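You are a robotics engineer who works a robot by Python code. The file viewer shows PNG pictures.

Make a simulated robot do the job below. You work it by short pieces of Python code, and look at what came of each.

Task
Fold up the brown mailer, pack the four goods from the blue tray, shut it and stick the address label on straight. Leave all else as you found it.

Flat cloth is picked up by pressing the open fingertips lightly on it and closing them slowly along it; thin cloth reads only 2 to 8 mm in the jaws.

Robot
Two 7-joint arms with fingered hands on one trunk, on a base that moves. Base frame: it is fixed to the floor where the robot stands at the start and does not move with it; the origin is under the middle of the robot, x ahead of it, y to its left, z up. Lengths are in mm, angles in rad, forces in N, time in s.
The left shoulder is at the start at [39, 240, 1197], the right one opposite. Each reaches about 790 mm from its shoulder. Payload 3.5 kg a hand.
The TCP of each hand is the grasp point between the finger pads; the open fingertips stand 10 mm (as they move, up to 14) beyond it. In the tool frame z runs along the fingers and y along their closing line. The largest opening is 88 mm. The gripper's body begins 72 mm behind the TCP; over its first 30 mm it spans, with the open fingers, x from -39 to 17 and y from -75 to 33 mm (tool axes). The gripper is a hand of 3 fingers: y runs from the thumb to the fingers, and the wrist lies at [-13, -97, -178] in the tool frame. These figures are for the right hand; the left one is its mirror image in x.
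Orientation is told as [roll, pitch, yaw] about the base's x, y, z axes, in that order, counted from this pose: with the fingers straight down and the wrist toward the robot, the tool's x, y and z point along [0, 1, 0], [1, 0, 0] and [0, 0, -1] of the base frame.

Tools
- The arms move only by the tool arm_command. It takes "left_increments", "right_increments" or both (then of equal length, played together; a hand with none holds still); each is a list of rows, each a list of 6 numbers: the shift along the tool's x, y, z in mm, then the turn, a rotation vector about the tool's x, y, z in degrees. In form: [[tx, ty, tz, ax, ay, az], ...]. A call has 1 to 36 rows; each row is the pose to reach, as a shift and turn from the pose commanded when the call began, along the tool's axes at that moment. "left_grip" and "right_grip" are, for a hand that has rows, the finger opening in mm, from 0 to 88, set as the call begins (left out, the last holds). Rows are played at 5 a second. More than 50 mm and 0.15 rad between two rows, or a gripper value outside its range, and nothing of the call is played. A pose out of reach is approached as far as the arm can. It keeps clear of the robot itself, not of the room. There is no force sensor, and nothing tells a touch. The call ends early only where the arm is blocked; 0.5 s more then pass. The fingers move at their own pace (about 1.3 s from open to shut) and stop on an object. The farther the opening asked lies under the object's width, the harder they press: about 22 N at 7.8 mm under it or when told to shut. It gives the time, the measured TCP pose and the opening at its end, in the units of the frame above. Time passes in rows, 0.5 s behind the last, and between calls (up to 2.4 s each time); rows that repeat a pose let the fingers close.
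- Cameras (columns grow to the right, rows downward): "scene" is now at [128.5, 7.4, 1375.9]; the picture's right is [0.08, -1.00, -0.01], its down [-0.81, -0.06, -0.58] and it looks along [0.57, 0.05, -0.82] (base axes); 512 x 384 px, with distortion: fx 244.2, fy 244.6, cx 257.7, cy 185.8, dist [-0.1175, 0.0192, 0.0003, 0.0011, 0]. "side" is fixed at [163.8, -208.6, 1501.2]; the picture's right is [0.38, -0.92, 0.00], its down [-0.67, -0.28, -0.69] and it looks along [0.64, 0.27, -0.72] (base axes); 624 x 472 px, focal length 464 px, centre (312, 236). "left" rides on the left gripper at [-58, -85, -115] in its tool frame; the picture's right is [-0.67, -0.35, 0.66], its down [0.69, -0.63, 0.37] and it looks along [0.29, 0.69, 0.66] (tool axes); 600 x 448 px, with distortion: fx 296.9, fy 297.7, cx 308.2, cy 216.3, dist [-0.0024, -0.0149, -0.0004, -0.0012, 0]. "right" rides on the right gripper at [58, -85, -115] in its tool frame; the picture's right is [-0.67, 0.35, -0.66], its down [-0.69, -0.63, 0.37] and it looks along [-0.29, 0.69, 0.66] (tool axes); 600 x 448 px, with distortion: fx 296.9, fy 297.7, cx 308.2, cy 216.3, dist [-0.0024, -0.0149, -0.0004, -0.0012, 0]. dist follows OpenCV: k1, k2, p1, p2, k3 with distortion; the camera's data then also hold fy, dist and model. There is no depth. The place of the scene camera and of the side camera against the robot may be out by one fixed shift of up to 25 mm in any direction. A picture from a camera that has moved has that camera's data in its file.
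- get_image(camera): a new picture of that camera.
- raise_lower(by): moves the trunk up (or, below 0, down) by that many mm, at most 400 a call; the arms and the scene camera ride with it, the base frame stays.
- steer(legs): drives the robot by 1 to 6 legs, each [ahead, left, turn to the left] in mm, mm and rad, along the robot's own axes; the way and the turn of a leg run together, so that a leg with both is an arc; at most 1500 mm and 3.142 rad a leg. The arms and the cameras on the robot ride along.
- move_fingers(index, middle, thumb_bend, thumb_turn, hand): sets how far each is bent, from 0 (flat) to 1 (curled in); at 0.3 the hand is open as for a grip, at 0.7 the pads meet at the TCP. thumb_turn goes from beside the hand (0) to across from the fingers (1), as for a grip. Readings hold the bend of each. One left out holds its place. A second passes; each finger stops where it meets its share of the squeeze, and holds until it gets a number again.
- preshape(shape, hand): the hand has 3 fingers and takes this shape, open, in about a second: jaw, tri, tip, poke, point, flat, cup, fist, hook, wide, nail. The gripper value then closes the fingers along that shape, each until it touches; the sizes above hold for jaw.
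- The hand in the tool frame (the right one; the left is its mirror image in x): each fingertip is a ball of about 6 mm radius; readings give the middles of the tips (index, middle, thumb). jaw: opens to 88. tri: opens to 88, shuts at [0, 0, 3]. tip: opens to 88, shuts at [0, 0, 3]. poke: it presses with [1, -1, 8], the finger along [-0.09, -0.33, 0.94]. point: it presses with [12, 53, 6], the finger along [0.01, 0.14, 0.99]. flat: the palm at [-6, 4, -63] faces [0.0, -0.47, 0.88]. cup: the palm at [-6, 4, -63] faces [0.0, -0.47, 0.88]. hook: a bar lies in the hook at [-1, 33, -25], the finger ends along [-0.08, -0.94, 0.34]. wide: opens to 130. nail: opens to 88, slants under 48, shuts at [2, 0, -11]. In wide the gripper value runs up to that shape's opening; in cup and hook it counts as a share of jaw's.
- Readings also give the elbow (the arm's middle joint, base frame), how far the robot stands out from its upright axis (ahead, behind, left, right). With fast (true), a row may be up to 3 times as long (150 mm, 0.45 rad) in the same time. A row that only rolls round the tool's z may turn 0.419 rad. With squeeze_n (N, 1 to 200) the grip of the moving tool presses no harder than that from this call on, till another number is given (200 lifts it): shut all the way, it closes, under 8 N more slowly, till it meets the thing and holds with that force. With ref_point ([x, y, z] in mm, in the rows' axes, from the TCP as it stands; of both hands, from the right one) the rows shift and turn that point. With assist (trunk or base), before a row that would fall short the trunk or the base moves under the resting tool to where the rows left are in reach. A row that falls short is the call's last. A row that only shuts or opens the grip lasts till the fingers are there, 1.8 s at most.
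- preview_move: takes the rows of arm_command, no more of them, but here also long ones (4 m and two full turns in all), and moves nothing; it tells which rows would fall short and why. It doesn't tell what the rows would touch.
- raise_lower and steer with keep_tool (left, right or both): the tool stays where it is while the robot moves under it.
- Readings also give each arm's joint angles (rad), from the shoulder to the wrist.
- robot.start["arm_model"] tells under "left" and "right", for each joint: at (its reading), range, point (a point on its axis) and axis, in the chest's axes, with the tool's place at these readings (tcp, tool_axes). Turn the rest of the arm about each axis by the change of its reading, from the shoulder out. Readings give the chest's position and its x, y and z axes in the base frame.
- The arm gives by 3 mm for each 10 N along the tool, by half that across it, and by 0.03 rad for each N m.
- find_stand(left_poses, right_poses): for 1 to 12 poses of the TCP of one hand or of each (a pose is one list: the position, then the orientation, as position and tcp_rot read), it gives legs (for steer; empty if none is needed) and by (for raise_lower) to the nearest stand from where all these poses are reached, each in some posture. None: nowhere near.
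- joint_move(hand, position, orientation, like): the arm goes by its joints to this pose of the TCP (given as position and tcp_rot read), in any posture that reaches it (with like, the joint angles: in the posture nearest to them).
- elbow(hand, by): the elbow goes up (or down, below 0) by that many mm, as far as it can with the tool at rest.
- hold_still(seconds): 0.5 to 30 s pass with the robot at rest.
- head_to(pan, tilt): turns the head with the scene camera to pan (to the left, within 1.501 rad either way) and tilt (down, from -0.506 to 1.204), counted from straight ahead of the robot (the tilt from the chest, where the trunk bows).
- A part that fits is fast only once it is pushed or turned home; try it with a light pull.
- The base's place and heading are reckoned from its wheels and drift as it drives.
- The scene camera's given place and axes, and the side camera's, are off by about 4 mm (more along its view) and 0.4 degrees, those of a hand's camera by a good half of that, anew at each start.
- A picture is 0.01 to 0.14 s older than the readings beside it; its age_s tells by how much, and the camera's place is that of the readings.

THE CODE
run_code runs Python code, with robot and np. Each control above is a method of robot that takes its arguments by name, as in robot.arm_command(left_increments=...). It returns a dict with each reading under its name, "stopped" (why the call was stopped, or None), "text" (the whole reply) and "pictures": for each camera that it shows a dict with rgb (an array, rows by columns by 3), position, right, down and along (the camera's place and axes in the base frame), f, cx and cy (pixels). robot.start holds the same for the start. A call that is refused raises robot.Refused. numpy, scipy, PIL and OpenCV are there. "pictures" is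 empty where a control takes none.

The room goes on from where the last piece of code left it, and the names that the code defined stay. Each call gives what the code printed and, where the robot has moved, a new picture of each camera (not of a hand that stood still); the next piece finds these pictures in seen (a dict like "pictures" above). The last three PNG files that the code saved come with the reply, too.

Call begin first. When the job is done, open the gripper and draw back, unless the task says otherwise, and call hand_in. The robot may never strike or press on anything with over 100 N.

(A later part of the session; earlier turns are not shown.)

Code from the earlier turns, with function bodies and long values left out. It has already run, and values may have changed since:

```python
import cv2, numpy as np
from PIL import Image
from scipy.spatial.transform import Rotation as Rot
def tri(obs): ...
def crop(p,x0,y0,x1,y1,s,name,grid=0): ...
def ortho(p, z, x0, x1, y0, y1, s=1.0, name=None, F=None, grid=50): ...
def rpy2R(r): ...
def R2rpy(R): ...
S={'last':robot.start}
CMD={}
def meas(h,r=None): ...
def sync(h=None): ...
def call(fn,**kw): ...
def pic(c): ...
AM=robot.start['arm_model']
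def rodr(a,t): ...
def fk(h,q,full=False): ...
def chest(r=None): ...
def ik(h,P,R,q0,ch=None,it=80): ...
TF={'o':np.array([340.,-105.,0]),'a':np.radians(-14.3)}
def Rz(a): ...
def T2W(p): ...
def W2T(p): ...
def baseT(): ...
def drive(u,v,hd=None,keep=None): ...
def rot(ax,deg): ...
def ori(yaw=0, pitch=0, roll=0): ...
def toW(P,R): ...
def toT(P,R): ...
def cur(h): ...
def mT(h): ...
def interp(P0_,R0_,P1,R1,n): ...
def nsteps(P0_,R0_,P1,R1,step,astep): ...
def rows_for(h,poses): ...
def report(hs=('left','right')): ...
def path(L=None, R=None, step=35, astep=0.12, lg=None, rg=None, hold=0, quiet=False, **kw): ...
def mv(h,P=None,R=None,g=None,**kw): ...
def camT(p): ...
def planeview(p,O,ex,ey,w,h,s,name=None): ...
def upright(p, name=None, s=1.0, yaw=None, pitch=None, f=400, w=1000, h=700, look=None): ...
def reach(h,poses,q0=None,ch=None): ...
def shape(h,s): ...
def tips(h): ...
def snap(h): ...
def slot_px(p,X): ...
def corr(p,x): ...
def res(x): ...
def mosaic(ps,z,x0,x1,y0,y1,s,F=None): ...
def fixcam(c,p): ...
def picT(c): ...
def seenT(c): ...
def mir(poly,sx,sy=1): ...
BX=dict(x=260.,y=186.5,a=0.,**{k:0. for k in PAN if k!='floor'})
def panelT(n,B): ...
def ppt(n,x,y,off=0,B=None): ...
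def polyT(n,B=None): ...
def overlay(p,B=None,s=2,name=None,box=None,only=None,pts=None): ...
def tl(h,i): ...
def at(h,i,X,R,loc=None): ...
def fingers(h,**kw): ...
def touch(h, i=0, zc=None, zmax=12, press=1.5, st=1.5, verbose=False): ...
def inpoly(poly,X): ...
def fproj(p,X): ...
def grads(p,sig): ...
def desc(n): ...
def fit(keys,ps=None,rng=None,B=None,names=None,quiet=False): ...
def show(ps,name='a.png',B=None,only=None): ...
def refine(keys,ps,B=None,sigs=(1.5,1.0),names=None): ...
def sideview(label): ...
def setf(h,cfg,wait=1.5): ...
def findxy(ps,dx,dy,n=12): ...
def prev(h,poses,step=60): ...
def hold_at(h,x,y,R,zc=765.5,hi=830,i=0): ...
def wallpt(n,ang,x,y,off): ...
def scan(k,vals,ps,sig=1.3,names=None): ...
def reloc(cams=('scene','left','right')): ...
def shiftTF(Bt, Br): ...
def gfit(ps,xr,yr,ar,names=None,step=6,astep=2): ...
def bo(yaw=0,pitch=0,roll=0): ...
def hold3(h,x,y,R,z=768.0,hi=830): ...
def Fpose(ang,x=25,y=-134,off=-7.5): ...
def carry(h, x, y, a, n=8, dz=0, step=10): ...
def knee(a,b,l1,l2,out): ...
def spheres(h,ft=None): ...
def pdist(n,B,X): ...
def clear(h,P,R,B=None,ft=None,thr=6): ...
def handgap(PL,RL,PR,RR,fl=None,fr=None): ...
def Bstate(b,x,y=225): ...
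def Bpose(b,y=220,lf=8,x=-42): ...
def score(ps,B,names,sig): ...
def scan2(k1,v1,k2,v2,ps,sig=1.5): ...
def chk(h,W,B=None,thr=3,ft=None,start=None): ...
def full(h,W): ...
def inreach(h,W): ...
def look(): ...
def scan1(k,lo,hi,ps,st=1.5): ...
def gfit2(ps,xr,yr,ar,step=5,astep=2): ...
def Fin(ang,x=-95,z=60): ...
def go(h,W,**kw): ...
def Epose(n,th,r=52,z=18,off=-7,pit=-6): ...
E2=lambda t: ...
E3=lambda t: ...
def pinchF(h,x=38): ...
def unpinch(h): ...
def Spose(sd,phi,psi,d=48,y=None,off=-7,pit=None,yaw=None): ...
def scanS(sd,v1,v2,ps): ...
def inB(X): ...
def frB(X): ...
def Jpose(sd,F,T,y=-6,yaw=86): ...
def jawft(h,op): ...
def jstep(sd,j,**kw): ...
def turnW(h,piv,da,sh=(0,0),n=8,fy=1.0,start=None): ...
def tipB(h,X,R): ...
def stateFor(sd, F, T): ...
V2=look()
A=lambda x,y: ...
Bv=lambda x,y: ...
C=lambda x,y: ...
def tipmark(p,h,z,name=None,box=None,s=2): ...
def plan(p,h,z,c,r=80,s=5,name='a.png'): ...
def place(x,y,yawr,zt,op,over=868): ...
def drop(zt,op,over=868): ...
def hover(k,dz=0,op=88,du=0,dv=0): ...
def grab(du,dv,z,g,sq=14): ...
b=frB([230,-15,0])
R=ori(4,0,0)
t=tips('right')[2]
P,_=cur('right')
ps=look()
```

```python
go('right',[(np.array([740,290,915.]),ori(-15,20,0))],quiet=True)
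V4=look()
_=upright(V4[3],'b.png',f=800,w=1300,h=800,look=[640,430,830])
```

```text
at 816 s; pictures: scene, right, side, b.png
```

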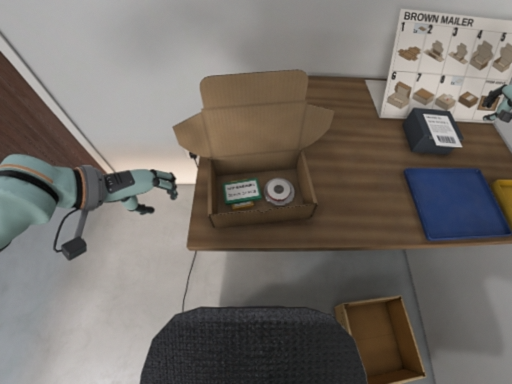

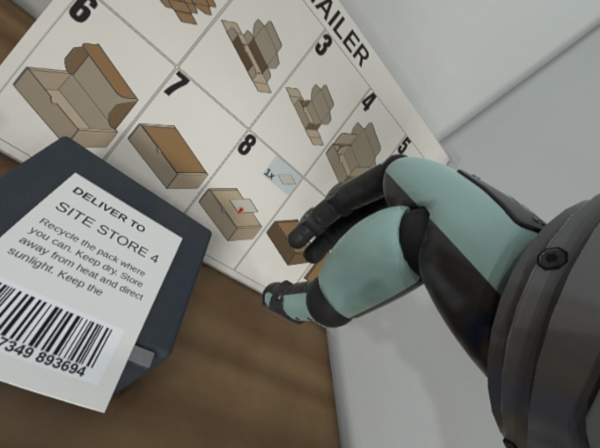

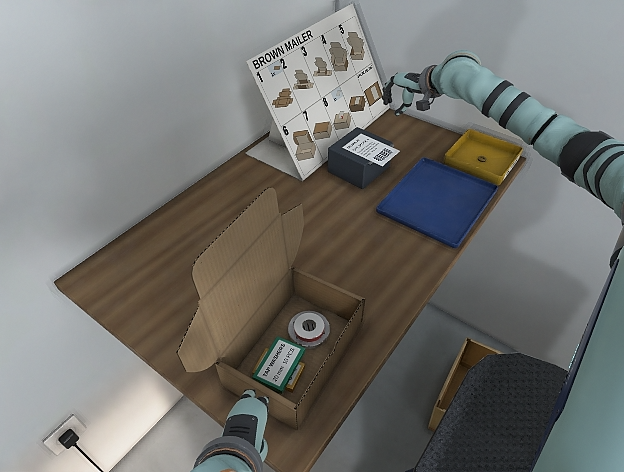

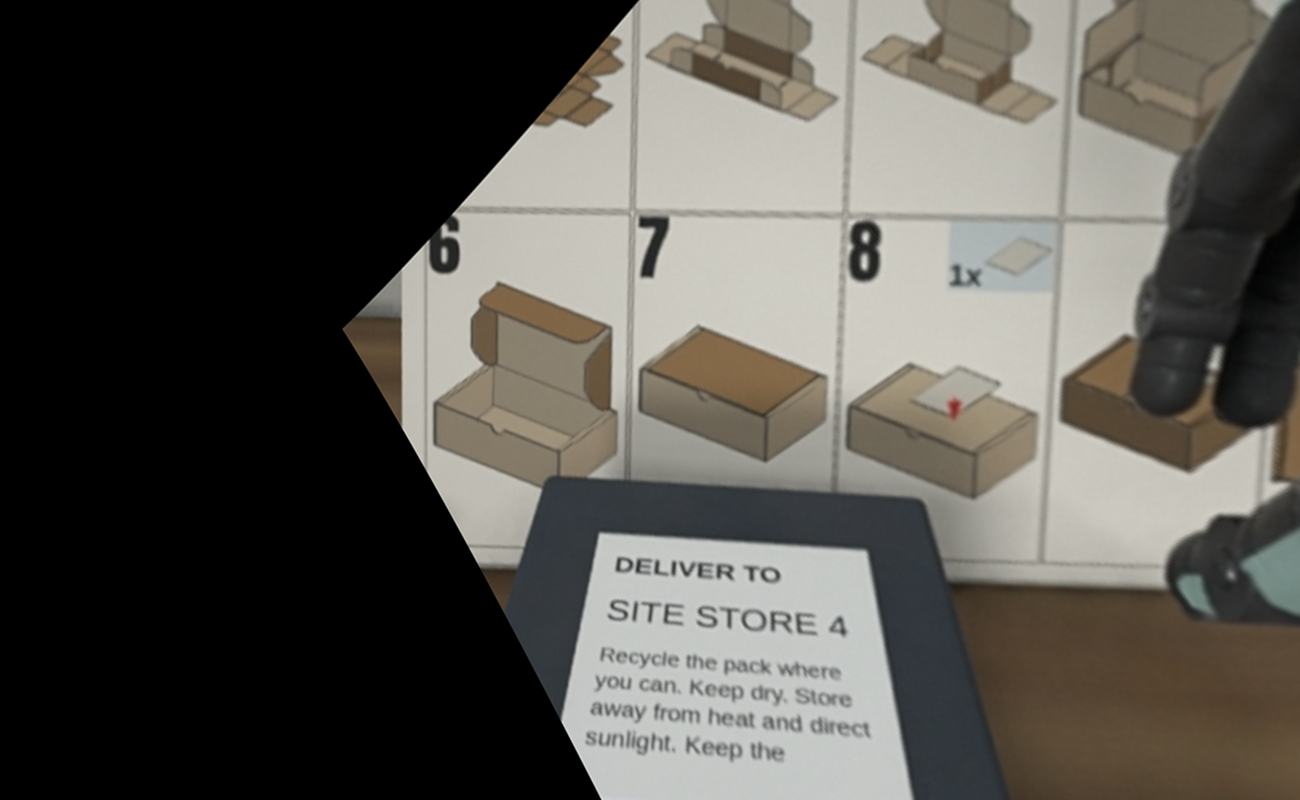

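```python
def tuckpose(tau,p,x=10,d=50,yaw=0,B=None):
    B={**(B or BX),'tuck':tau}; R=bo(yaw,p,0)
    return (ppt('tuck',x,283.5+d,0,B)-R@[0,0,3],R),B
TS=[(0,22),(20,30),(40,42),(60,54),(80,66),(103,82)]
go('right',[(np.array([620,150,960.]),ori(0,20,0)),(np.array([400,120,1080.]),ori(10,22,0))],quiet=True)
q,B=tuckpose(*TS[0])
pre=(q[0]-q[1]@[0,0,45],q[1])
print(inreach('right',[pre]+[tuckpose(*t)[0] for t in TS]))
for t in TS:
    q,B=tuckpose(*t); print(t,clear('right',*q,B,ft=jawft('right',2),thr=5))
_=reach('right',[pre]+[tuckpose(*t)[0] for t in TS])
```

```text
right 12 right hand would fall short: row 3, 4, 5, 6, 7, 8, 9, 10, 11, 12 (row 3: joint 1, 2 at its end (1 is at the shoulder); short by 6.0 mm and 0.0 rad; another posture of the arm reaches the last pose; with assist the robot looks for a place from which the rows are in reach)
False
(0, 22) {'idx/tuck': -2, 'idxtip/tuck': -1, 'mid/tuck': 0, 'midtip/tuck': -1, 'thtip/tuck': -1}
(20, 30) {'idx/tuck': 1, 'idxtip/tuck': 0, 'mid/tuck': 3, 'midtip/tuck': 0, 'th/tuck': 3, 'thtip/tuck': 0}
(40, 42) {'idx/tuck': 3, 'idxtip/tuck': 0, 'mid/tuck': 5, 'midtip/tuck': 0, 'th/tuck': 2, 'thtip/tuck': 0}
(60, 54) {'idx/tuck': 5, 'idxtip/tuck': 0, 'midtip/tuck': 0, 'th/tuck': 0, 'thtip/tuck': 0}
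(80, 66) {'idxtip/tuck': 0, 'midtip/tuck': 0, 'th/tuck': -3, 'thtip/tuck': -1}
(103, 82) {'idxtip/tuck': 0, 'midtip/tuck': 0, 'th/tuck': -5, 'thtip/tuck': -1}
right [ 164.7  201.4 1068. ] err (np.float64(153.3), np.float64(20.7)) q [-1.13, 2.55, 1.5, 2.23, 1.05, -1.22, 2.04] elbow [ 571.7  -68.2 1273.5]
right [ 162.8  218.1 1026.2] err (np.float64(107.7), np.float64(8.7)) q [-1.13, 2.55, 1.66, 2.19, 0.95, -1.23, 1.96] elbow [ 570.5  -69.6 1277.8]
right [ 164.8  200.6 1024. ] err (np.float64(99.2), np.float64(9.3)) q [-1.13, 2.55, 1.36, 2.26, 0.79, -1.16, 2.19] elbow [ 573.1  -67.4 1269.9]
right [ 166.7  184.7 1015.8] err (np.float64(102.5), np.float64(10.3)) q [-1.13, 2.55, 1.26, 2.36, 0.54, -1.3, 2.4] elbow [ 574.3  -67.1 1267.5]
right [ 168.1  172.5 1002.7] err (np.float64(115.0), np.float64(12.4)) q [-1.13, 2.55, 1.14, 2.42, 0.31, -1.45, 2.58] elbow [ 576.   -67.1 1264.5]
right [169.  165.4 986.2] err (np.float64(134.9), np.float64(15.5)) q [-1.13, 2.55, 1.01, 2.44, 0.1, -1.59, 2.72] elbow [ 578.1  -67.3 1261.4]
right [169.1 164.5 965.5] err (np.float64(167.4), np.float64(20.4)) q [-1.13, 2.55, 0.87, 2.42, -0.12, -1.76, 2.85] elbow [ 580.6  -68.  1258.4]
at 820 s; pictures: scene, right, side
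```

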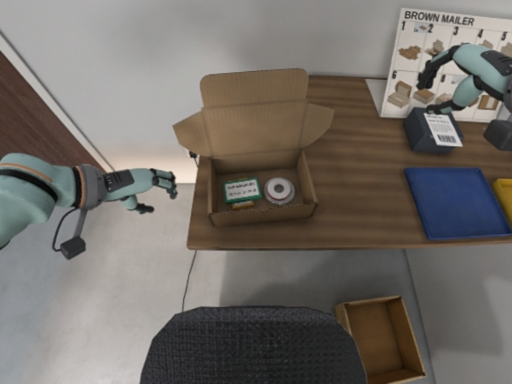

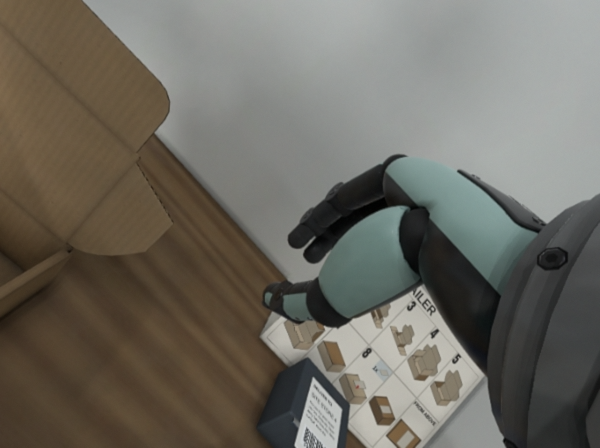

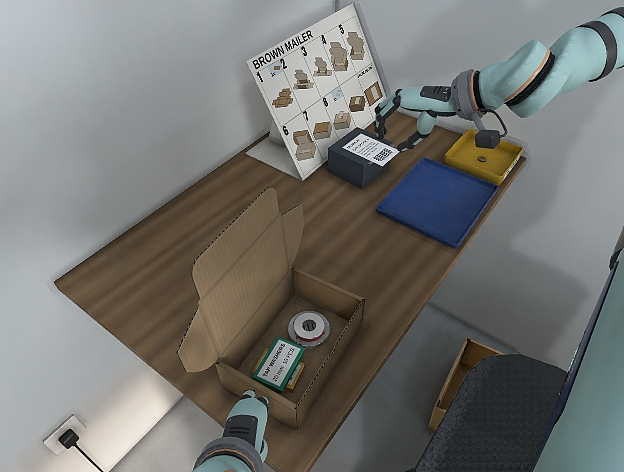

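```python
print(S['last']['right_joint angles'],W2T(S['last']['right_elbow']),S['last']['trunk travel left (down, up)'],S['last']['chest position'])
print([j['range'] for j in robot.start['arm_model']['right']['joints']] if 'joints' in robot.start['arm_model']['right'] else robot.start['arm_model']['right'])
```

```text
[-0.288, 2.009, 0.604, 2.482, 1.134, -0.949, 1.653] [ 662.4 -208.7 1271.9] [-224.0, 231.0] [429.0, -430.4, 1145.7]
{'at': [0.30945, -0.14608, 0.03211, 2.19039, 0.58294, -2.16299, 0.70895], 'range': [[-1.15192, 2.96706], [-0.40143, 2.56563], [-2.56563, 2.56563], [0.03491, 2.51327], [-2.86234, 2.86234], [-2.86234, 2.86234], [-3.00197, 3.00197]], 'point': [[37.8, -173.1, 1.0], [43.9, -240.2, 1.9], [68.9, -225.9, -83.7], [154.7, -190.9, -275.2], [233.7, -190.3, -220.8], [353.8, -198.9, -68.1], [390.7, -198.9, -108.9]], 'axis': [[-0.0005, -0.9554, 0.2954], [-0.952, -0.09, -0.2926], [0.2764, 0.1583, -0.9479], [0.1009, -0.9857, -0.1352], [0.6175, -0.0445, 0.7853], [0.7537, -0.6572, 0.007], [0.6707, 0.0001, -0.7418]], 'slides': [False, False, False, False, False, False, False], 'tcp': [466.1, -186.2, -236.6], 'tool_axes': [[0.0, 1.0, 0.0001], [0.996, 0.0, 0.0892], [0.0892, 0.0001, -0.996]]}
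at 820 s; pictures: none, as the robot has not moved
```

```python
def postures(h,poses,dz=0,dv=0,n=40,top=3,seed=0,show_=True):
    c,Rc=chest(); ch=(c+[0,0,dz]+Rz(TF['a'])@np.array([0,dv,0.]),Rc); rg=np.array(AM[h]['range']); rs=np.random.RandomState(seed); out=[]
    seq=[poses[0]]
    for a,b in zip(poses[:-1],poses[1:]): seq+=interp(*a,*b,nsteps(*a,*b,50,0.25))
    for k in range(n):
        q=rs.uniform(rg[:,0]*.7,rg[:,1]*.7); q[3]=1.6; q[0]=rs.uniform(-.3,1.6); q[1]=rs.uniform(0,1.3); Q=[]; ok=True; el=[]
        for P,R in seq:
            q,ep,ea=ik(h,*toW(P,R),q,ch)
            if ep>1.5 or ea>1: ok=False;break
            Q.append(q); el.append(W2T(ch[0]+Rc@fk(h,q,True)[2][3]))
        if ok:
            Q=np.array(Q); m=np.minimum(Q-rg[:,0],rg[:,1]-Q).min(); out.append((round(m,2),Q,np.array(el)))
    out.sort(key=lambda t:-t[0])
    if show_:
        print(h,'dz',dz,'dv',dv,'found',len(out))
        for m,Q,el in out[:top]: print('  ',m,np.round(Q[0],2).tolist(),'->',np.round(Q[-1],2).tolist(),el[0].round(),el[-1].round())
    return out
def dustpose(sd,th,thh,al=None,t=72,s=52,pd=8,B=None):
    sg=-1 if sd=='L' else 1; B={**(B or BX),'d'+sd:th}
    if al is not None: B['lid']=al+90-B['B']
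    R=rot('z',BX['a']-sg*thh)@ori(0,0,sg*(90-pd))
    return (ppt('d'+sd,sg*(102.5+s),144.5+t,0,B)-R@[0,0,3],R),B
Wt=[pre]+[tuckpose(*t)[0] for t in TS]
DS=[(2,22,None),(25,35,None),(50,48,None),(75,60,None),(96,70,None),(96,70,20),(96,70,42)]
for dz in (0,100,200):
    o=postures('right',Wt,dz,n=16,top=2)
    o=postures('right',[dustpose('R',*d)[0] for d in DS],dz,n=16,top=2)
    o=postures('left',[dustpose('L',*d)[0] for d in DS],dz,n=16,top=2)
```

```text
right dz 0 dv 0 found 11
   0.3 [1.02, 0.08, -0.41, 2.04, 0.81, -2.38, 1.46] -> [0.74, 0.5, -1.27, 1.91, -0.89, -1.66, 2.19] [356.  -8. 964.] [486. -70. 919.]
   0.29 [1.27, 0.5, -0.75, 2.06, 1.16, -2.26, 1.91] -> [0.98, 0.54, -1.52, 1.91, -0.57, -2.01, 2.42] [ 447.   39. 1058.] [482. -19. 968.]
right dz 0 dv 0 found 8
   0.35 [0.51, 1.0, -0.74, 1.79, 1.84, 0.11, 0.58] -> [0.44, 0.59, -1.17, 2.03, 1.59, 1.84, -0.67] [ 624. -137.  985.] [ 530. -153.  892.]
   0.35 [0.52, 1.02, -0.76, 1.79, 1.79, 0.14, 0.63] -> [0.44, 0.6, -1.17, 2.03, 1.59, 1.85, -0.67] [ 626. -135.  989.] [ 530. -151.  893.]
left dz 0 dv 0 found 5
   0.31 [0.43, 1.03, -0.82, 2.04, 2.25, 0.6, -0.12] -> [0.2, 0.23, -0.98, 1.91, 1.29, 1.82, -0.85] [-324. -163.  982.] [-128. -231.  843.]
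   0.3 [1.11, 1.2, -1.69, 2.05, -0.61, -1.09, -2.24] -> [0.55, 0.4, -1.3, 1.92, -0.06, -2.43, -2.3] [-321.  -69. 1095.] [-164. -129.  879.]
right dz 100 dv 0 found 11
   0.45 [0.8, 0.19, -0.6, 2.03, 0.53, -2.0, 1.38] -> [0.54, 0.36, -1.2, 1.56, -1.23, -1.55, 2.43] [ 401.  -48. 1019.] [ 460. -123.  977.]
   0.45 [0.96, 0.39, -0.77, 2.04, 0.71, -2.02, 1.66] -> [0.69, 0.41, -1.38, 1.56, -0.98, -1.76, 2.52] [ 444.  -11. 1064.] [464. -87. 999.]
right dz 100 dv 0 found 8
   0.63 [1.11, 0.96, -1.87, 1.48, -1.18, -0.98, -1.66] -> [0.56, 0.53, -1.43, 1.66, -0.35, -1.9, -2.24] [ 581.  -30. 1151.] [ 508. -124.  994.]
   0.62 [0.26, 0.45, -0.24, 1.46, 2.09, -0.46, 0.06] -> [0.04, 0.24, -0.75, 1.64, 1.39, 1.12, -0.26] [ 514. -190.  972.] [ 448. -272.  943.]
left dz 100 dv 0 found 7
   0.63 [1.01, 0.98, -1.8, 1.73, -0.77, -1.19, -2.01] -> [0.47, 0.31, -1.33, 1.54, -0.27, -2.17, -2.19] [-286.  -54. 1135.] [-142. -155.  963.]
   0.39 [0.18, 0.62, -0.53, 1.71, 1.77, 0.17, 0.19] -> [-0.01, 0.01, -0.75, 1.53, 1.15, 1.36, -0.34] [-247. -224.  988.] [ -70. -290.  940.]
right dz 200 dv 0 found 11
   0.17 [0.5, 0.04, -0.55, 1.9, 0.1, -1.54, 1.05] -> [0.36, 0.08, -0.9, 1.03, -1.78, -1.46, 2.84] [ 376. -133. 1065.] [ 388. -179. 1049.]
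   0.17 [0.49, 0.03, -0.55, 1.9, 0.1, -1.53, 1.03] -> [0.36, 0.08, -0.9, 1.03, -1.79, -1.45, 2.84] [ 374. -135. 1065.] [ 388. -180. 1049.]
right dz 200 dv 0 found 8
   0.63 [0.96, 0.66, -1.94, 0.98, -1.26, -1.14, -1.37] -> [0.49, 0.32, -1.43, 1.12, -0.57, -1.69, -2.05] [ 519.  -35. 1172.] [ 449. -147. 1065.]
   0.52 [0.71, 0.68, -1.35, 0.98, 0.82, 0.83, 1.34] -> [0.14, 0.12, -0.74, 1.11, 1.09, 1.14, 0.2] [ 537.  -83. 1137.] [ 409. -243. 1039.]
left dz 200 dv 0 found 9
   0.51 [0.89, 0.72, -1.86, 1.28, -0.9, -1.25, -1.75] -> [0.44, 0.11, -1.35, 0.98, -0.43, -1.93, -1.98] [-234.  -58. 1167.] [ -83. -168. 1053.]
   0.29 [0.41, 0.65, -0.99, 1.27, 1.08, 0.65, 0.88] -> [0.11, -0.12, -0.63, 0.96, 0.91, 1.36, 0.1] [-241. -163. 1100.] [ -33. -254. 1043.]
at 820 s; pictures: none, as the robot has not moved
```

```python
def jmove(h,P,R,like):
    Pw,Rw=toW(np.array(P,float),R)
    rpy=Rot.from_matrix(Rw@np.array([[0,1,0],[1,0,0],[0,0,-1.]]).T).as_euler('xyz')
    r=call('joint_move',hand=h,position=[float(x) for x in Pw],orientation=[float(x) for x in rpy],like=[float(x) for x in like])
    CMD[h]=(Pw,Rw); report([h]); print(r[h+'_joint angles'],W2T(r[h+'_elbow']))
Pw,Rw=meas('right'); print(Rot.from_matrix(Rw@np.array([[0,1,0],[1,0,0],[0,0,-1.]]).T).as_euler('xyz'),S['last']['right_tcp_rot'])
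call('raise_lower',by=100); sync()
report()
tgt=(np.array([380,190,1150.]),ori(7,30,0))
q,ep,ea=ik('right',*toW(*tgt),[0.8,0.19,-0.6,2.03,0.53,-2.0,1.38]); print(q,ep,ea)
jmove('right',*tgt,q)
```

```text
[ 0.  -0.4  1.5] [0.005, -0.386, 1.504]
L tcp [-18.4  42.8 999.8] err [0. 0. 0.] aerr 0.0 grip 35.6 tips [[3.1, 51.9, 1000.6], [-5.6, 63.4, 1001.3], [-36.7, 29.8, 993.7]]
R tcp [ 397.7  117.9 1178.9] err [0. 0. 0.] aerr 0.0 grip 24.6 tips [[389.5, 134.4, 1182.3], [403.8, 136.4, 1183.3], [400.1, 102.6, 1169.4]]
[ 0.5  0.7 -0.1  2.3  0.9 -1.7  1.1] 0.0023402877911896346 0.0005381104227308038
R tcp [ 380.8  189.4 1150.4] err [ 0.8 -0.6  0.4] aerr 0.3 grip 24.6 tips [[373.6, 205.6, 1156.1], [387.9, 206.7, 1157.2], [382.4, 175.4, 1138.8]]
[0.606, 1.009, -0.316, 2.274, 0.925, -1.518, 1.297] [ 622.7 -127.9 1130.9]
at 824 s; pictures: scene, right, left, side
```

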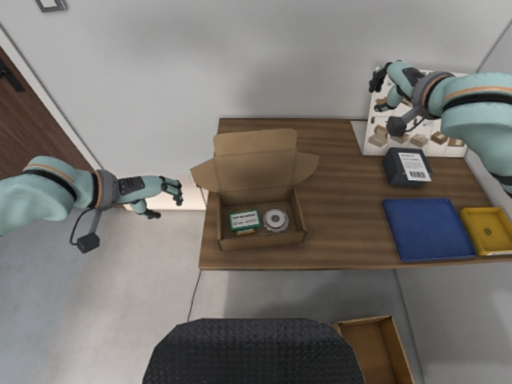

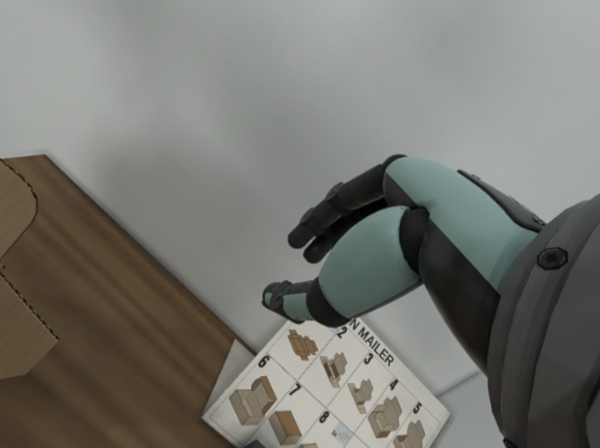

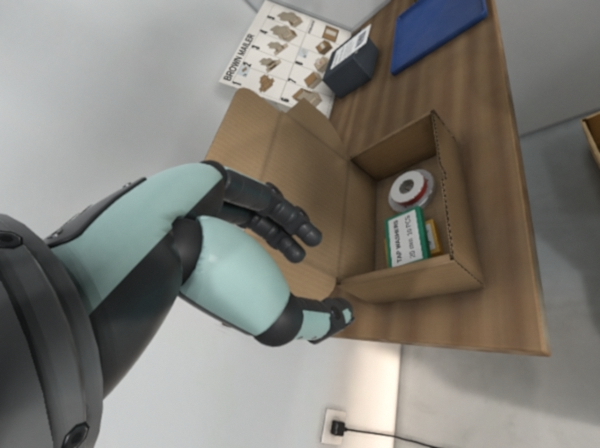

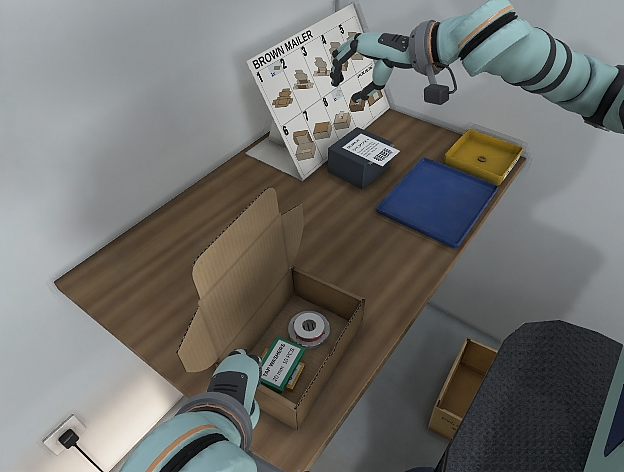

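```python
go('left',[(np.array([-70,130,960.]),bo(-55,25,0))],quiet=True)
ps=look(); refine(['x','y','a'],ps); refine(['B','lid','tuck','dL','dR'],ps)
TS=[(2,20),(20,28),(40,42),(60,58),(80,74),(102,90)]
q,B=tuckpose(*TS[0]); pre=(q[0]-q[1]@[0,0,45],q[1])
print(inreach('right',[pre]+[tuckpose(*t)[0] for t in TS]))
mv('right',g=30,quiet=True)
go('right',[(pre[0]+[60,0,40],pre[1]),pre],quiet=True)
go('right',[q],step=10)
ps=look(); show(ps)
```

```text
{'x': 161.8, 'y': 127.9, 'a': 6.7} 828
{'B': 84.3, 'lid': 2.0, 'tuck': 1.4, 'dL': 12.5, 'dR': 1.0} 844
True
R tcp [ 161.7  214.6 1026.9] err [ 0.1 -1.4  0.5] aerr 0.3 grip 30.0 tips [[154.5, 234.9, 1031.4], [167.5, 236.4, 1030.8], [163.8, 194.5, 1016.4]]
at 830 s; pictures: scene, right, left, side, a.png
```

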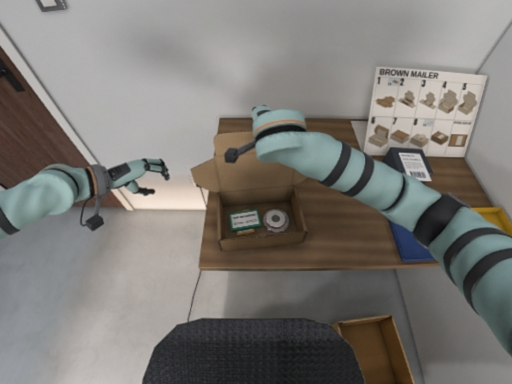

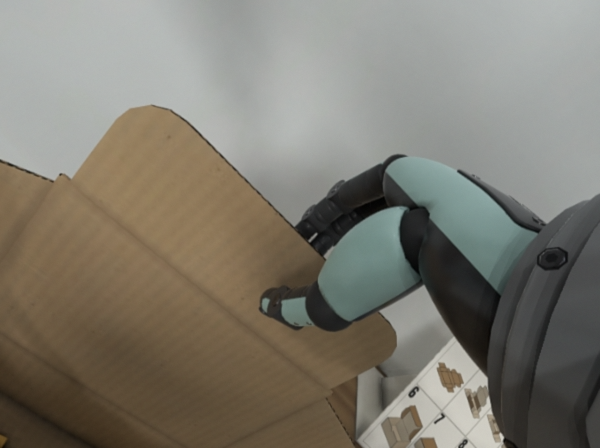

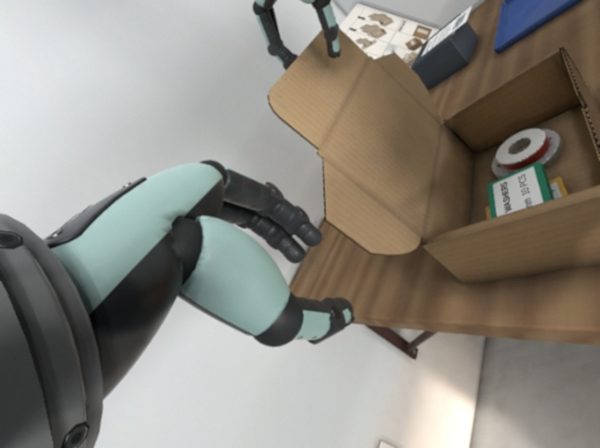

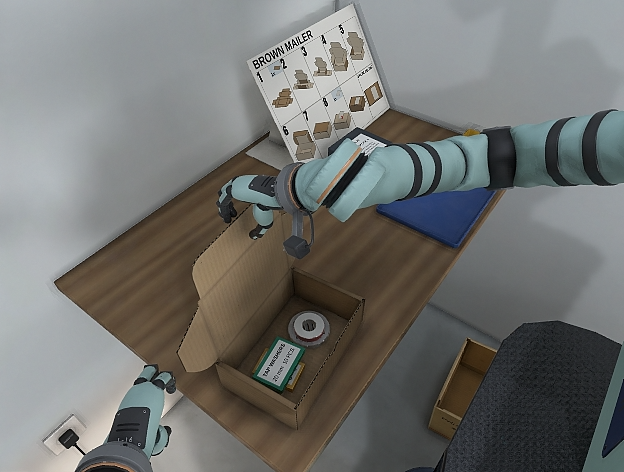

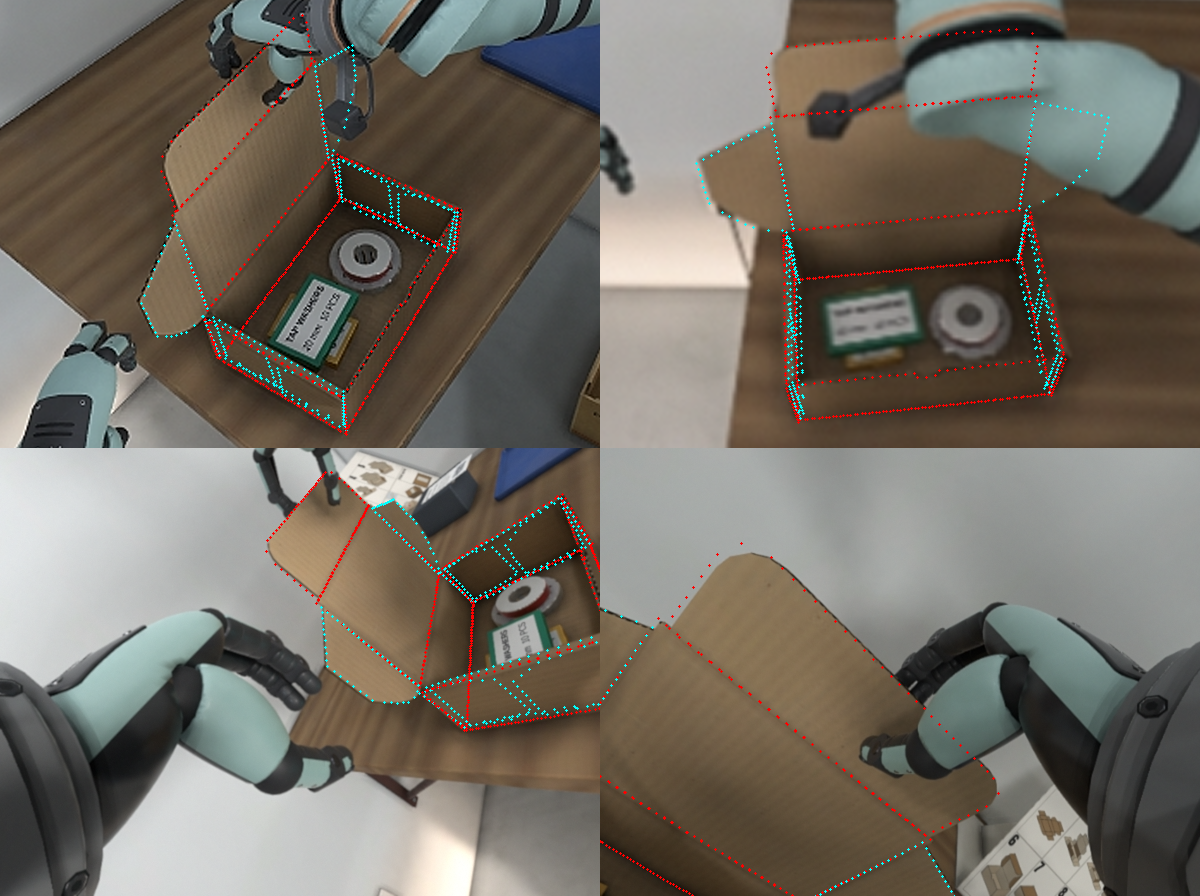

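```python
B0=dict(BX)
mv('right',g=0,hold=7,squeeze_n=8)
def arcW(fn,seq,n=4):
    W=[]
    for a,b in zip(seq[:-1],seq[1:]):
        for t in np.linspace(0,1,n+1)[1:]: W.append(fn(*[x+(y-x)*t for x,y in zip(a,b)]))
    return W
tf=lambda a,p:tuckpose(a,p,B=B0)[0]
path(R=arcW(tf,TS[:3]),step=8,astep=0.08)
ps=look(); scan2('lid',np.arange(-10,25,2),'tuck',np.arange(10,60,3),ps); refine(['x','y','a','lid','tuck','B'],ps); show(ps)
```

```text
R tcp [ 161.6  214.9 1027. ] err [ 0.  -1.1  0.6] aerr 0.3 grip 0.1 tips [[155.2, 221.9, 1026.9], [169.7, 224.0, 1027.0], [162.6, 211.3, 1023.1]]
R tcp [ 165.9  182.5 1020.2] err [ 0.5 -1.6  4.1] aerr 0.3 grip 0.5 tips [[160.1, 190.6, 1024.2], [174.6, 192.3, 1023.4], [165.3, 182.7, 1017.9]]
[(197, 10.0, 10.0), (178, 8.0, 16.0), (169, 8.0, 13.0), (156, 10.0, 13.0), (154, 8.0, 10.0)]
{'x': 160.9, 'y': 127.7, 'a': 6.8, 'lid': 10.3, 'tuck': 8.8, 'B': 84.0} 671
at 836 s; pictures: scene, right, side, a.png
```

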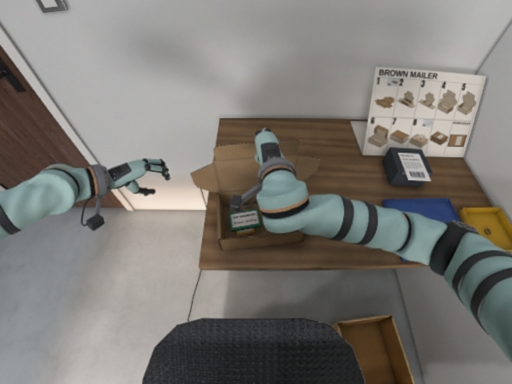

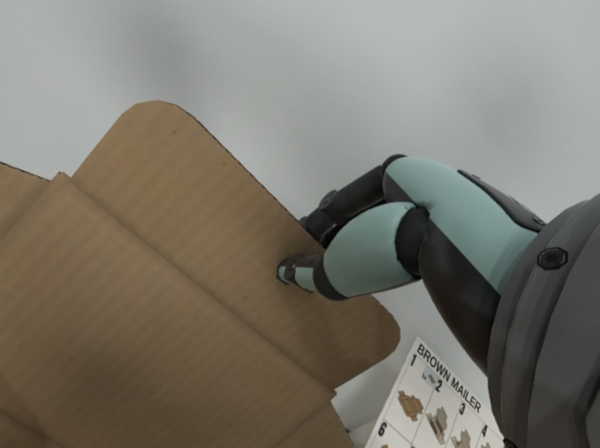

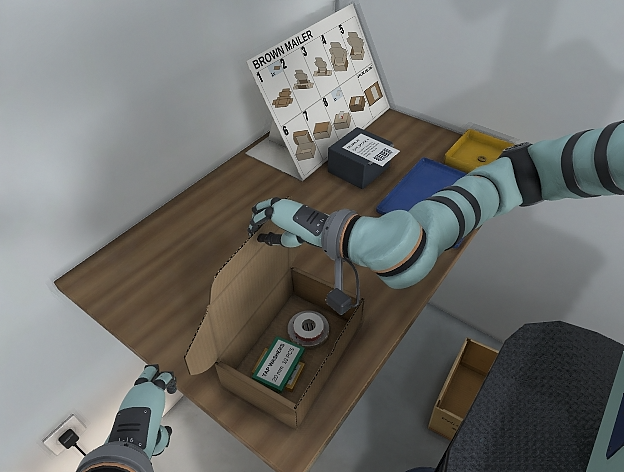

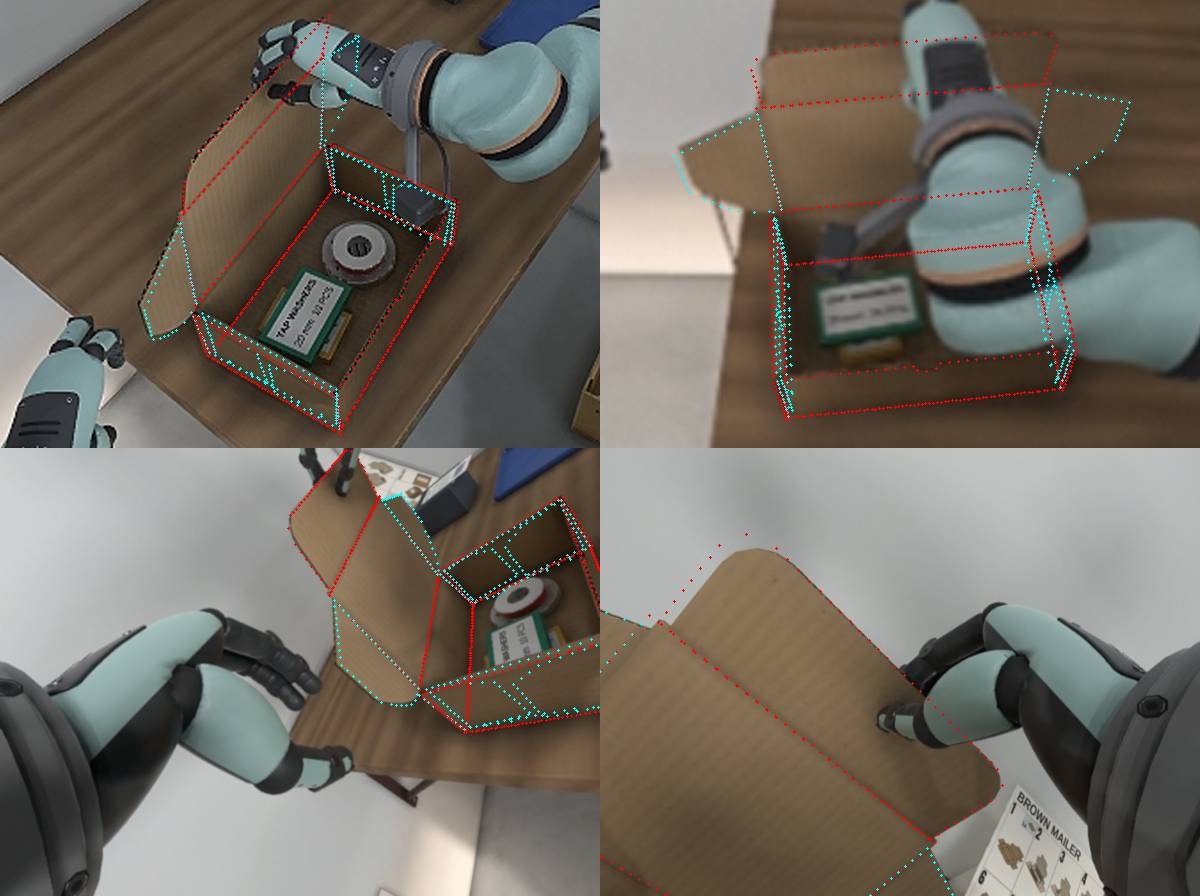

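```python
def inP(n,X,B=None):
    R,t=panelT(n,B or BX); return (np.array(X)-t)@R
print(inP('tuck',tips('right'))-[0,283.5,0])
d=float(inP('tuck',tips('right').mean(0))[1]-283.5); print(d)
B0.update(x=BX['x'],y=BX['y'],a=BX['a'],lid=6,B=84)
mv('right',g=0,hold=3,squeeze_n=200)
tf=lambda a,p:tuckpose(a,p,B=B0,d=d)[0]
path(R=arcW(tf,[(28,42),(36,56),(46,66)]),step=8,astep=0.06)
print(S['last']['right_fingertips'])
ps=look(); scan2('lid',np.arange(-10,25,2),'tuck',np.arange(5,70,3),ps); refine(['x','y','a','lid','tuck','B'],ps); show(ps)
```

```text
[[ 6.7 50.7 -6. ]
 [21.3 50.  -5.8]
 [10.9 46.5  3.7]]
49.07715723816244
R tcp [ 164.9  183.5 1020.6] err [-0.4 -0.6  4.5] aerr 0.1 grip 1.4 tips [[158.3, 190.6, 1023.4], [174.5, 192.8, 1024.0], [165.7, 182.4, 1017.8]]
R tcp [ 166.2  169.1 1009.8] err [ 0.2 -0.1  0.7] aerr 0.2 grip 1.8 tips [[159.8, 174.4, 1015.6], [173.3, 176.6, 1015.5], [164.6, 169.0, 1007.9]]
[[5.7, 7.7, 3.1], [-8.0, 7.9, 3.7], [1.6, -1.7, 0.8]]
[(204, 10.0, 32.0), (198, 10.0, 29.0), (191, 8.0, 35.0), (190, 8.0, 32.0), (189, 10.0, 35.0)]
{'x': 160.5, 'y': 131.0, 'a': 8.4, 'lid': 9.8, 'tuck': 32.1, 'B': 84.2} 726
at 840 s; pictures: scene, right, side, a.png
```

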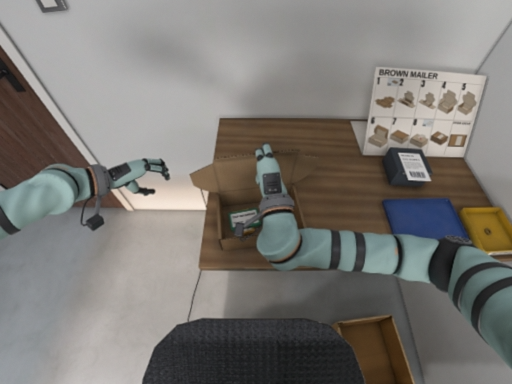

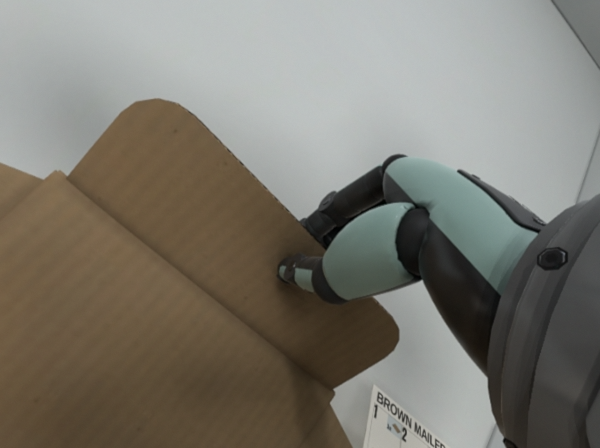

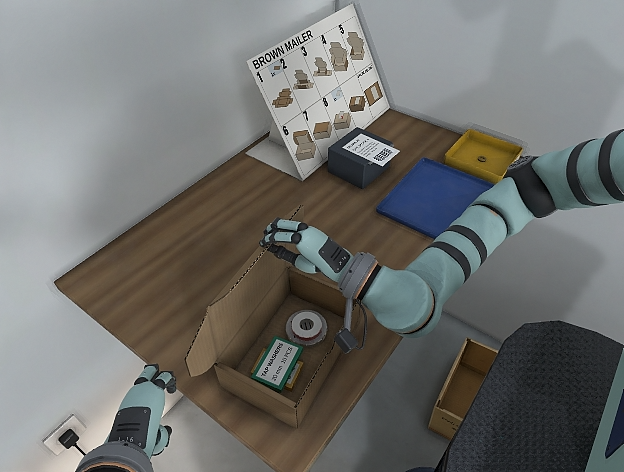

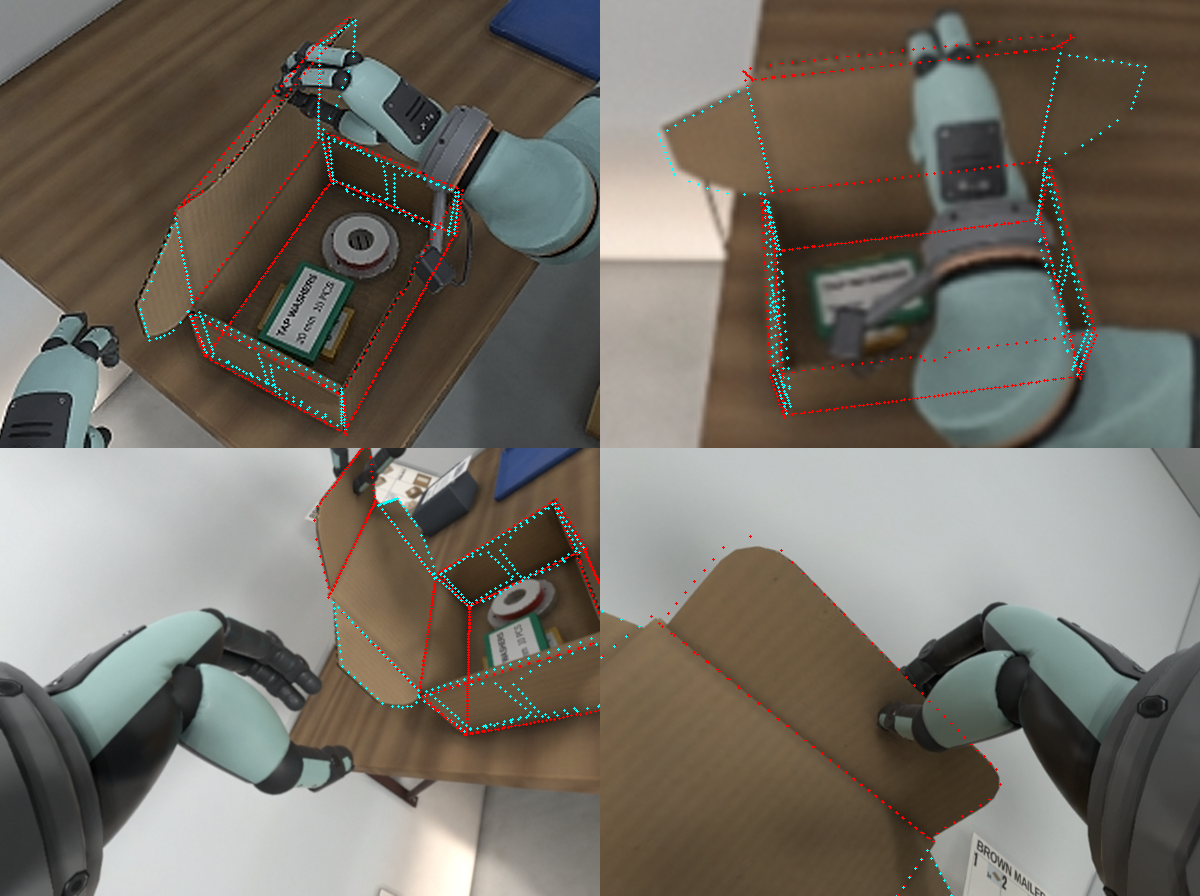

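```python
B0=dict(BX); B0['lid']=8
d=float(inP('tuck',tips('right').mean(0))[1]-283.5); print(d)
tf=lambda a,p:tuckpose(a,p,B=B0,d=d,x=12,yaw=-1.5)[0]
print(tf(38,66)[0],cur('right')[0])
S3=[(38,66),(52,72),(70,80)]
for t in S3+[(85,86),(102,92)]: print(t,clear('right',*tf(*t),{**B0,'tuck':t[0]},thr=10))
path(R=arcW(tf,S3),step=8,astep=0.06)
ps=look(); scan2('lid',np.arange(-10,25,2),'tuck',np.arange(45,90,3),ps); refine(['x','y','a','lid','tuck','B'],ps); show(ps)
```

```text
48.14034089824173
[ 166.6  171.5 1011.7] [ 166.   169.2 1009.1]
(38, 66) {'idx/tuck': -1, 'idxtip/tuck': 0, 'mid/tuck': 0, 'midtip/tuck': 0, 'th/tuck': 3, 'thtip/tuck': -5}
(52, 72) {'idx/tuck': 1, 'idxtip/tuck': 0, 'mid/tuck': 2, 'midtip/tuck': 1, 'th/tuck': 1, 'thtip/tuck': -5}
(70, 80) {'idx/tuck': 3, 'idxtip/tuck': 1, 'mid/tuck': 5, 'midtip/tuck': 1, 'th/tuck': -1, 'thtip/tuck': -5}
(85, 86) {'idx/tuck': 5, 'idxtip/tuck': 1, 'mid/tuck': 7, 'midtip/tuck': 1, 'th/tuck': -4, 'thtip/tuck': -6}
(102, 92) {'idx/tuck': 7, 'idxtip/tuck': 0, 'mid/tuck': 8, 'midtip/tuck': 1, 'th/tuck': -7, 'thtip/tuck': -6}
R tcp [169.7 155.6 991.2] err [ 0.9 -1.1  2.3] aerr 0.6 grip 1.4 tips [[164.8, 158.7, 998.1], [177.6, 159.8, 997.5], [168.4, 156.6, 987.8]]
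[(173, 8.0, 63.0), (160, 8.0, 66.0), (156, 8.0, 60.0), (149, 6.0, 72.0), (148, 6.0, 69.0)]
{'x': 158.9, 'y': 138.7, 'a': 4.3, 'lid': 9.1, 'tuck': 58.9, 'B': 86.4} 770
at 842 s; pictures: scene, right, side, a.png
```

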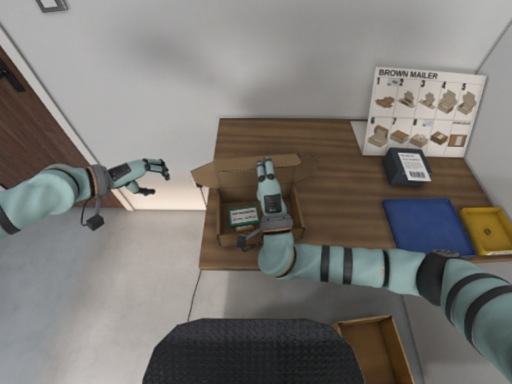

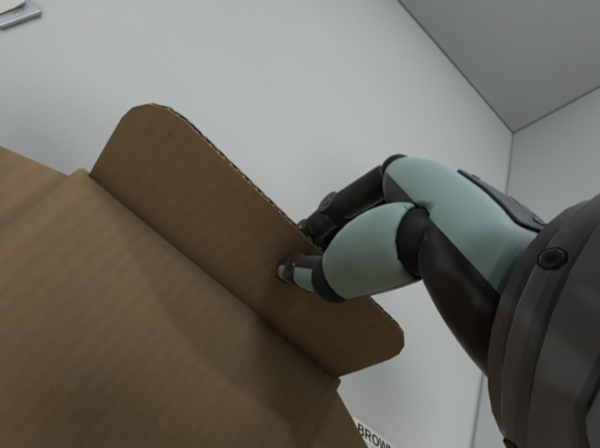

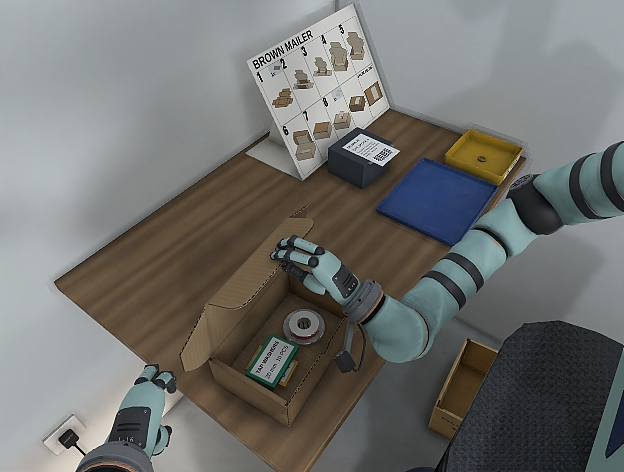

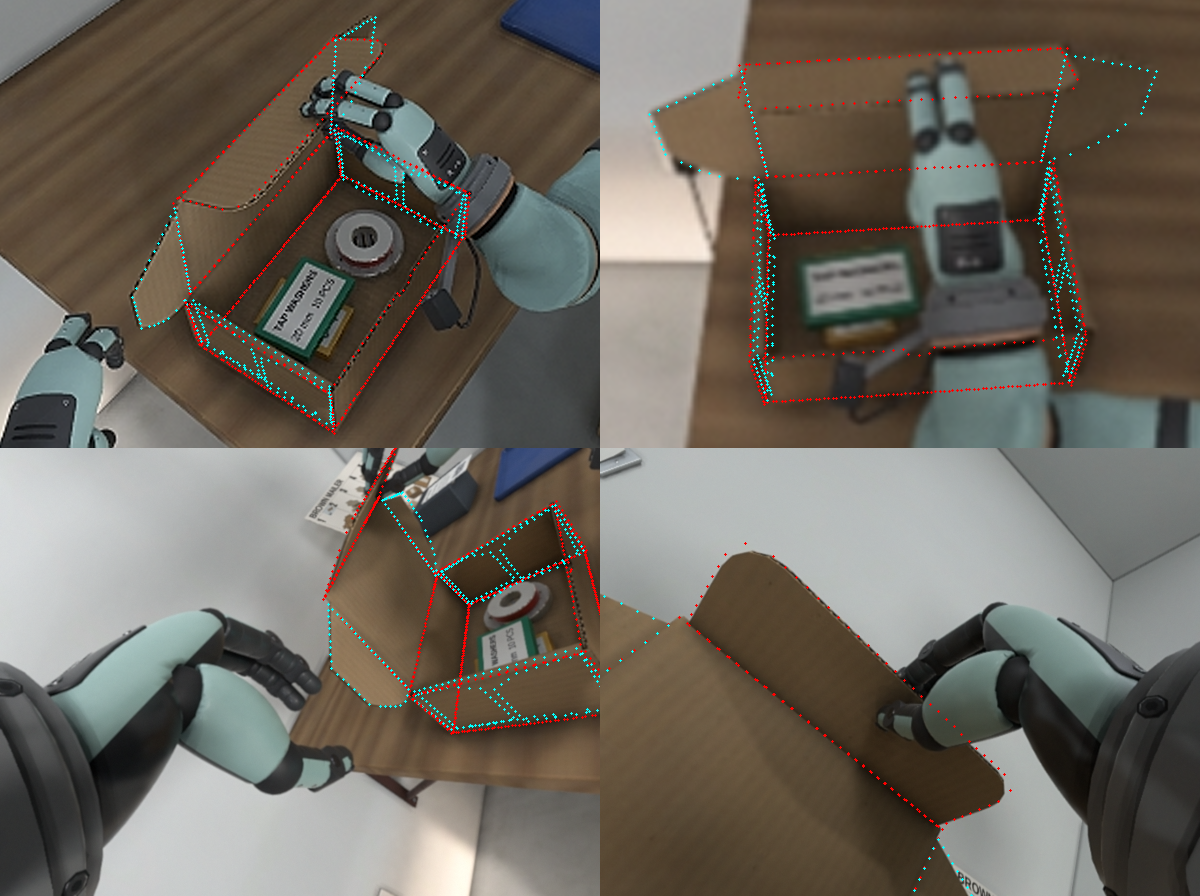

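```python
def tuckarc(seq):
    B0=dict(BX); P,R=cur('right'); loc=inP('tuck',P+R@[0,0,3]); loc[2]=0
    yaw=np.degrees(np.arctan2(-R[1,0],-R[0,0]))-BX['a']
    f=lambda a,p:tuckpose(a,p,B=B0,d=loc[1]-283.5,x=loc[0],yaw=yaw)[0]
    print('loc',loc,'yaw',yaw,f(*seq[0])[0],P)
    return arcW(f,seq)
W=tuckarc([(61,80),(75,86),(88,92)])
print(inreach('right',W),chk('right',W[-1:],{**BX,'tuck':88},thr=8))
path(R=W,step=8,astep=0.06)
ps=look(); scan2('lid',np.arange(-10,25,2),'tuck',np.arange(65,110,3),ps); fit(['x','y','a'],ps); refine(['x','y','a','lid','tuck','B'],ps); show(ps)
```

```text
loc [ 11.1 328.1   0. ] yaw 2.5512804011076886 [168.7 158.  991.7] [168.8 156.7 988.9]
True {'th/tuck': -7, 'thtip/tuck': -4, 'idxtip/tuck': 0, 'midtip/tuck': 0, 'idx/tuck': 6, 'mid/tuck': 7}
R tcp [168.  154.1 972.9] err [-1.  -0.2  2.3] aerr 0.3 grip 0.5 tips [[162.1, 156.9, 978.5], [177.8, 157.2, 979.2], [166.8, 156.0, 969.3]]
[(376, 8.0, 86.0), (364, 8.0, 83.0), (339, 8.0, 89.0), (326, 8.0, 80.0), (319, 8.0, 92.0)]
{'x': 158.7, 'y': 139.4, 'a': 5.1}
{'x': 158.5, 'y': 139.7, 'a': 5.0, 'lid': 9.6, 'tuck': 85.5, 'B': 85.7} 863
at 844 s; pictures: scene, right, side, a.png
```

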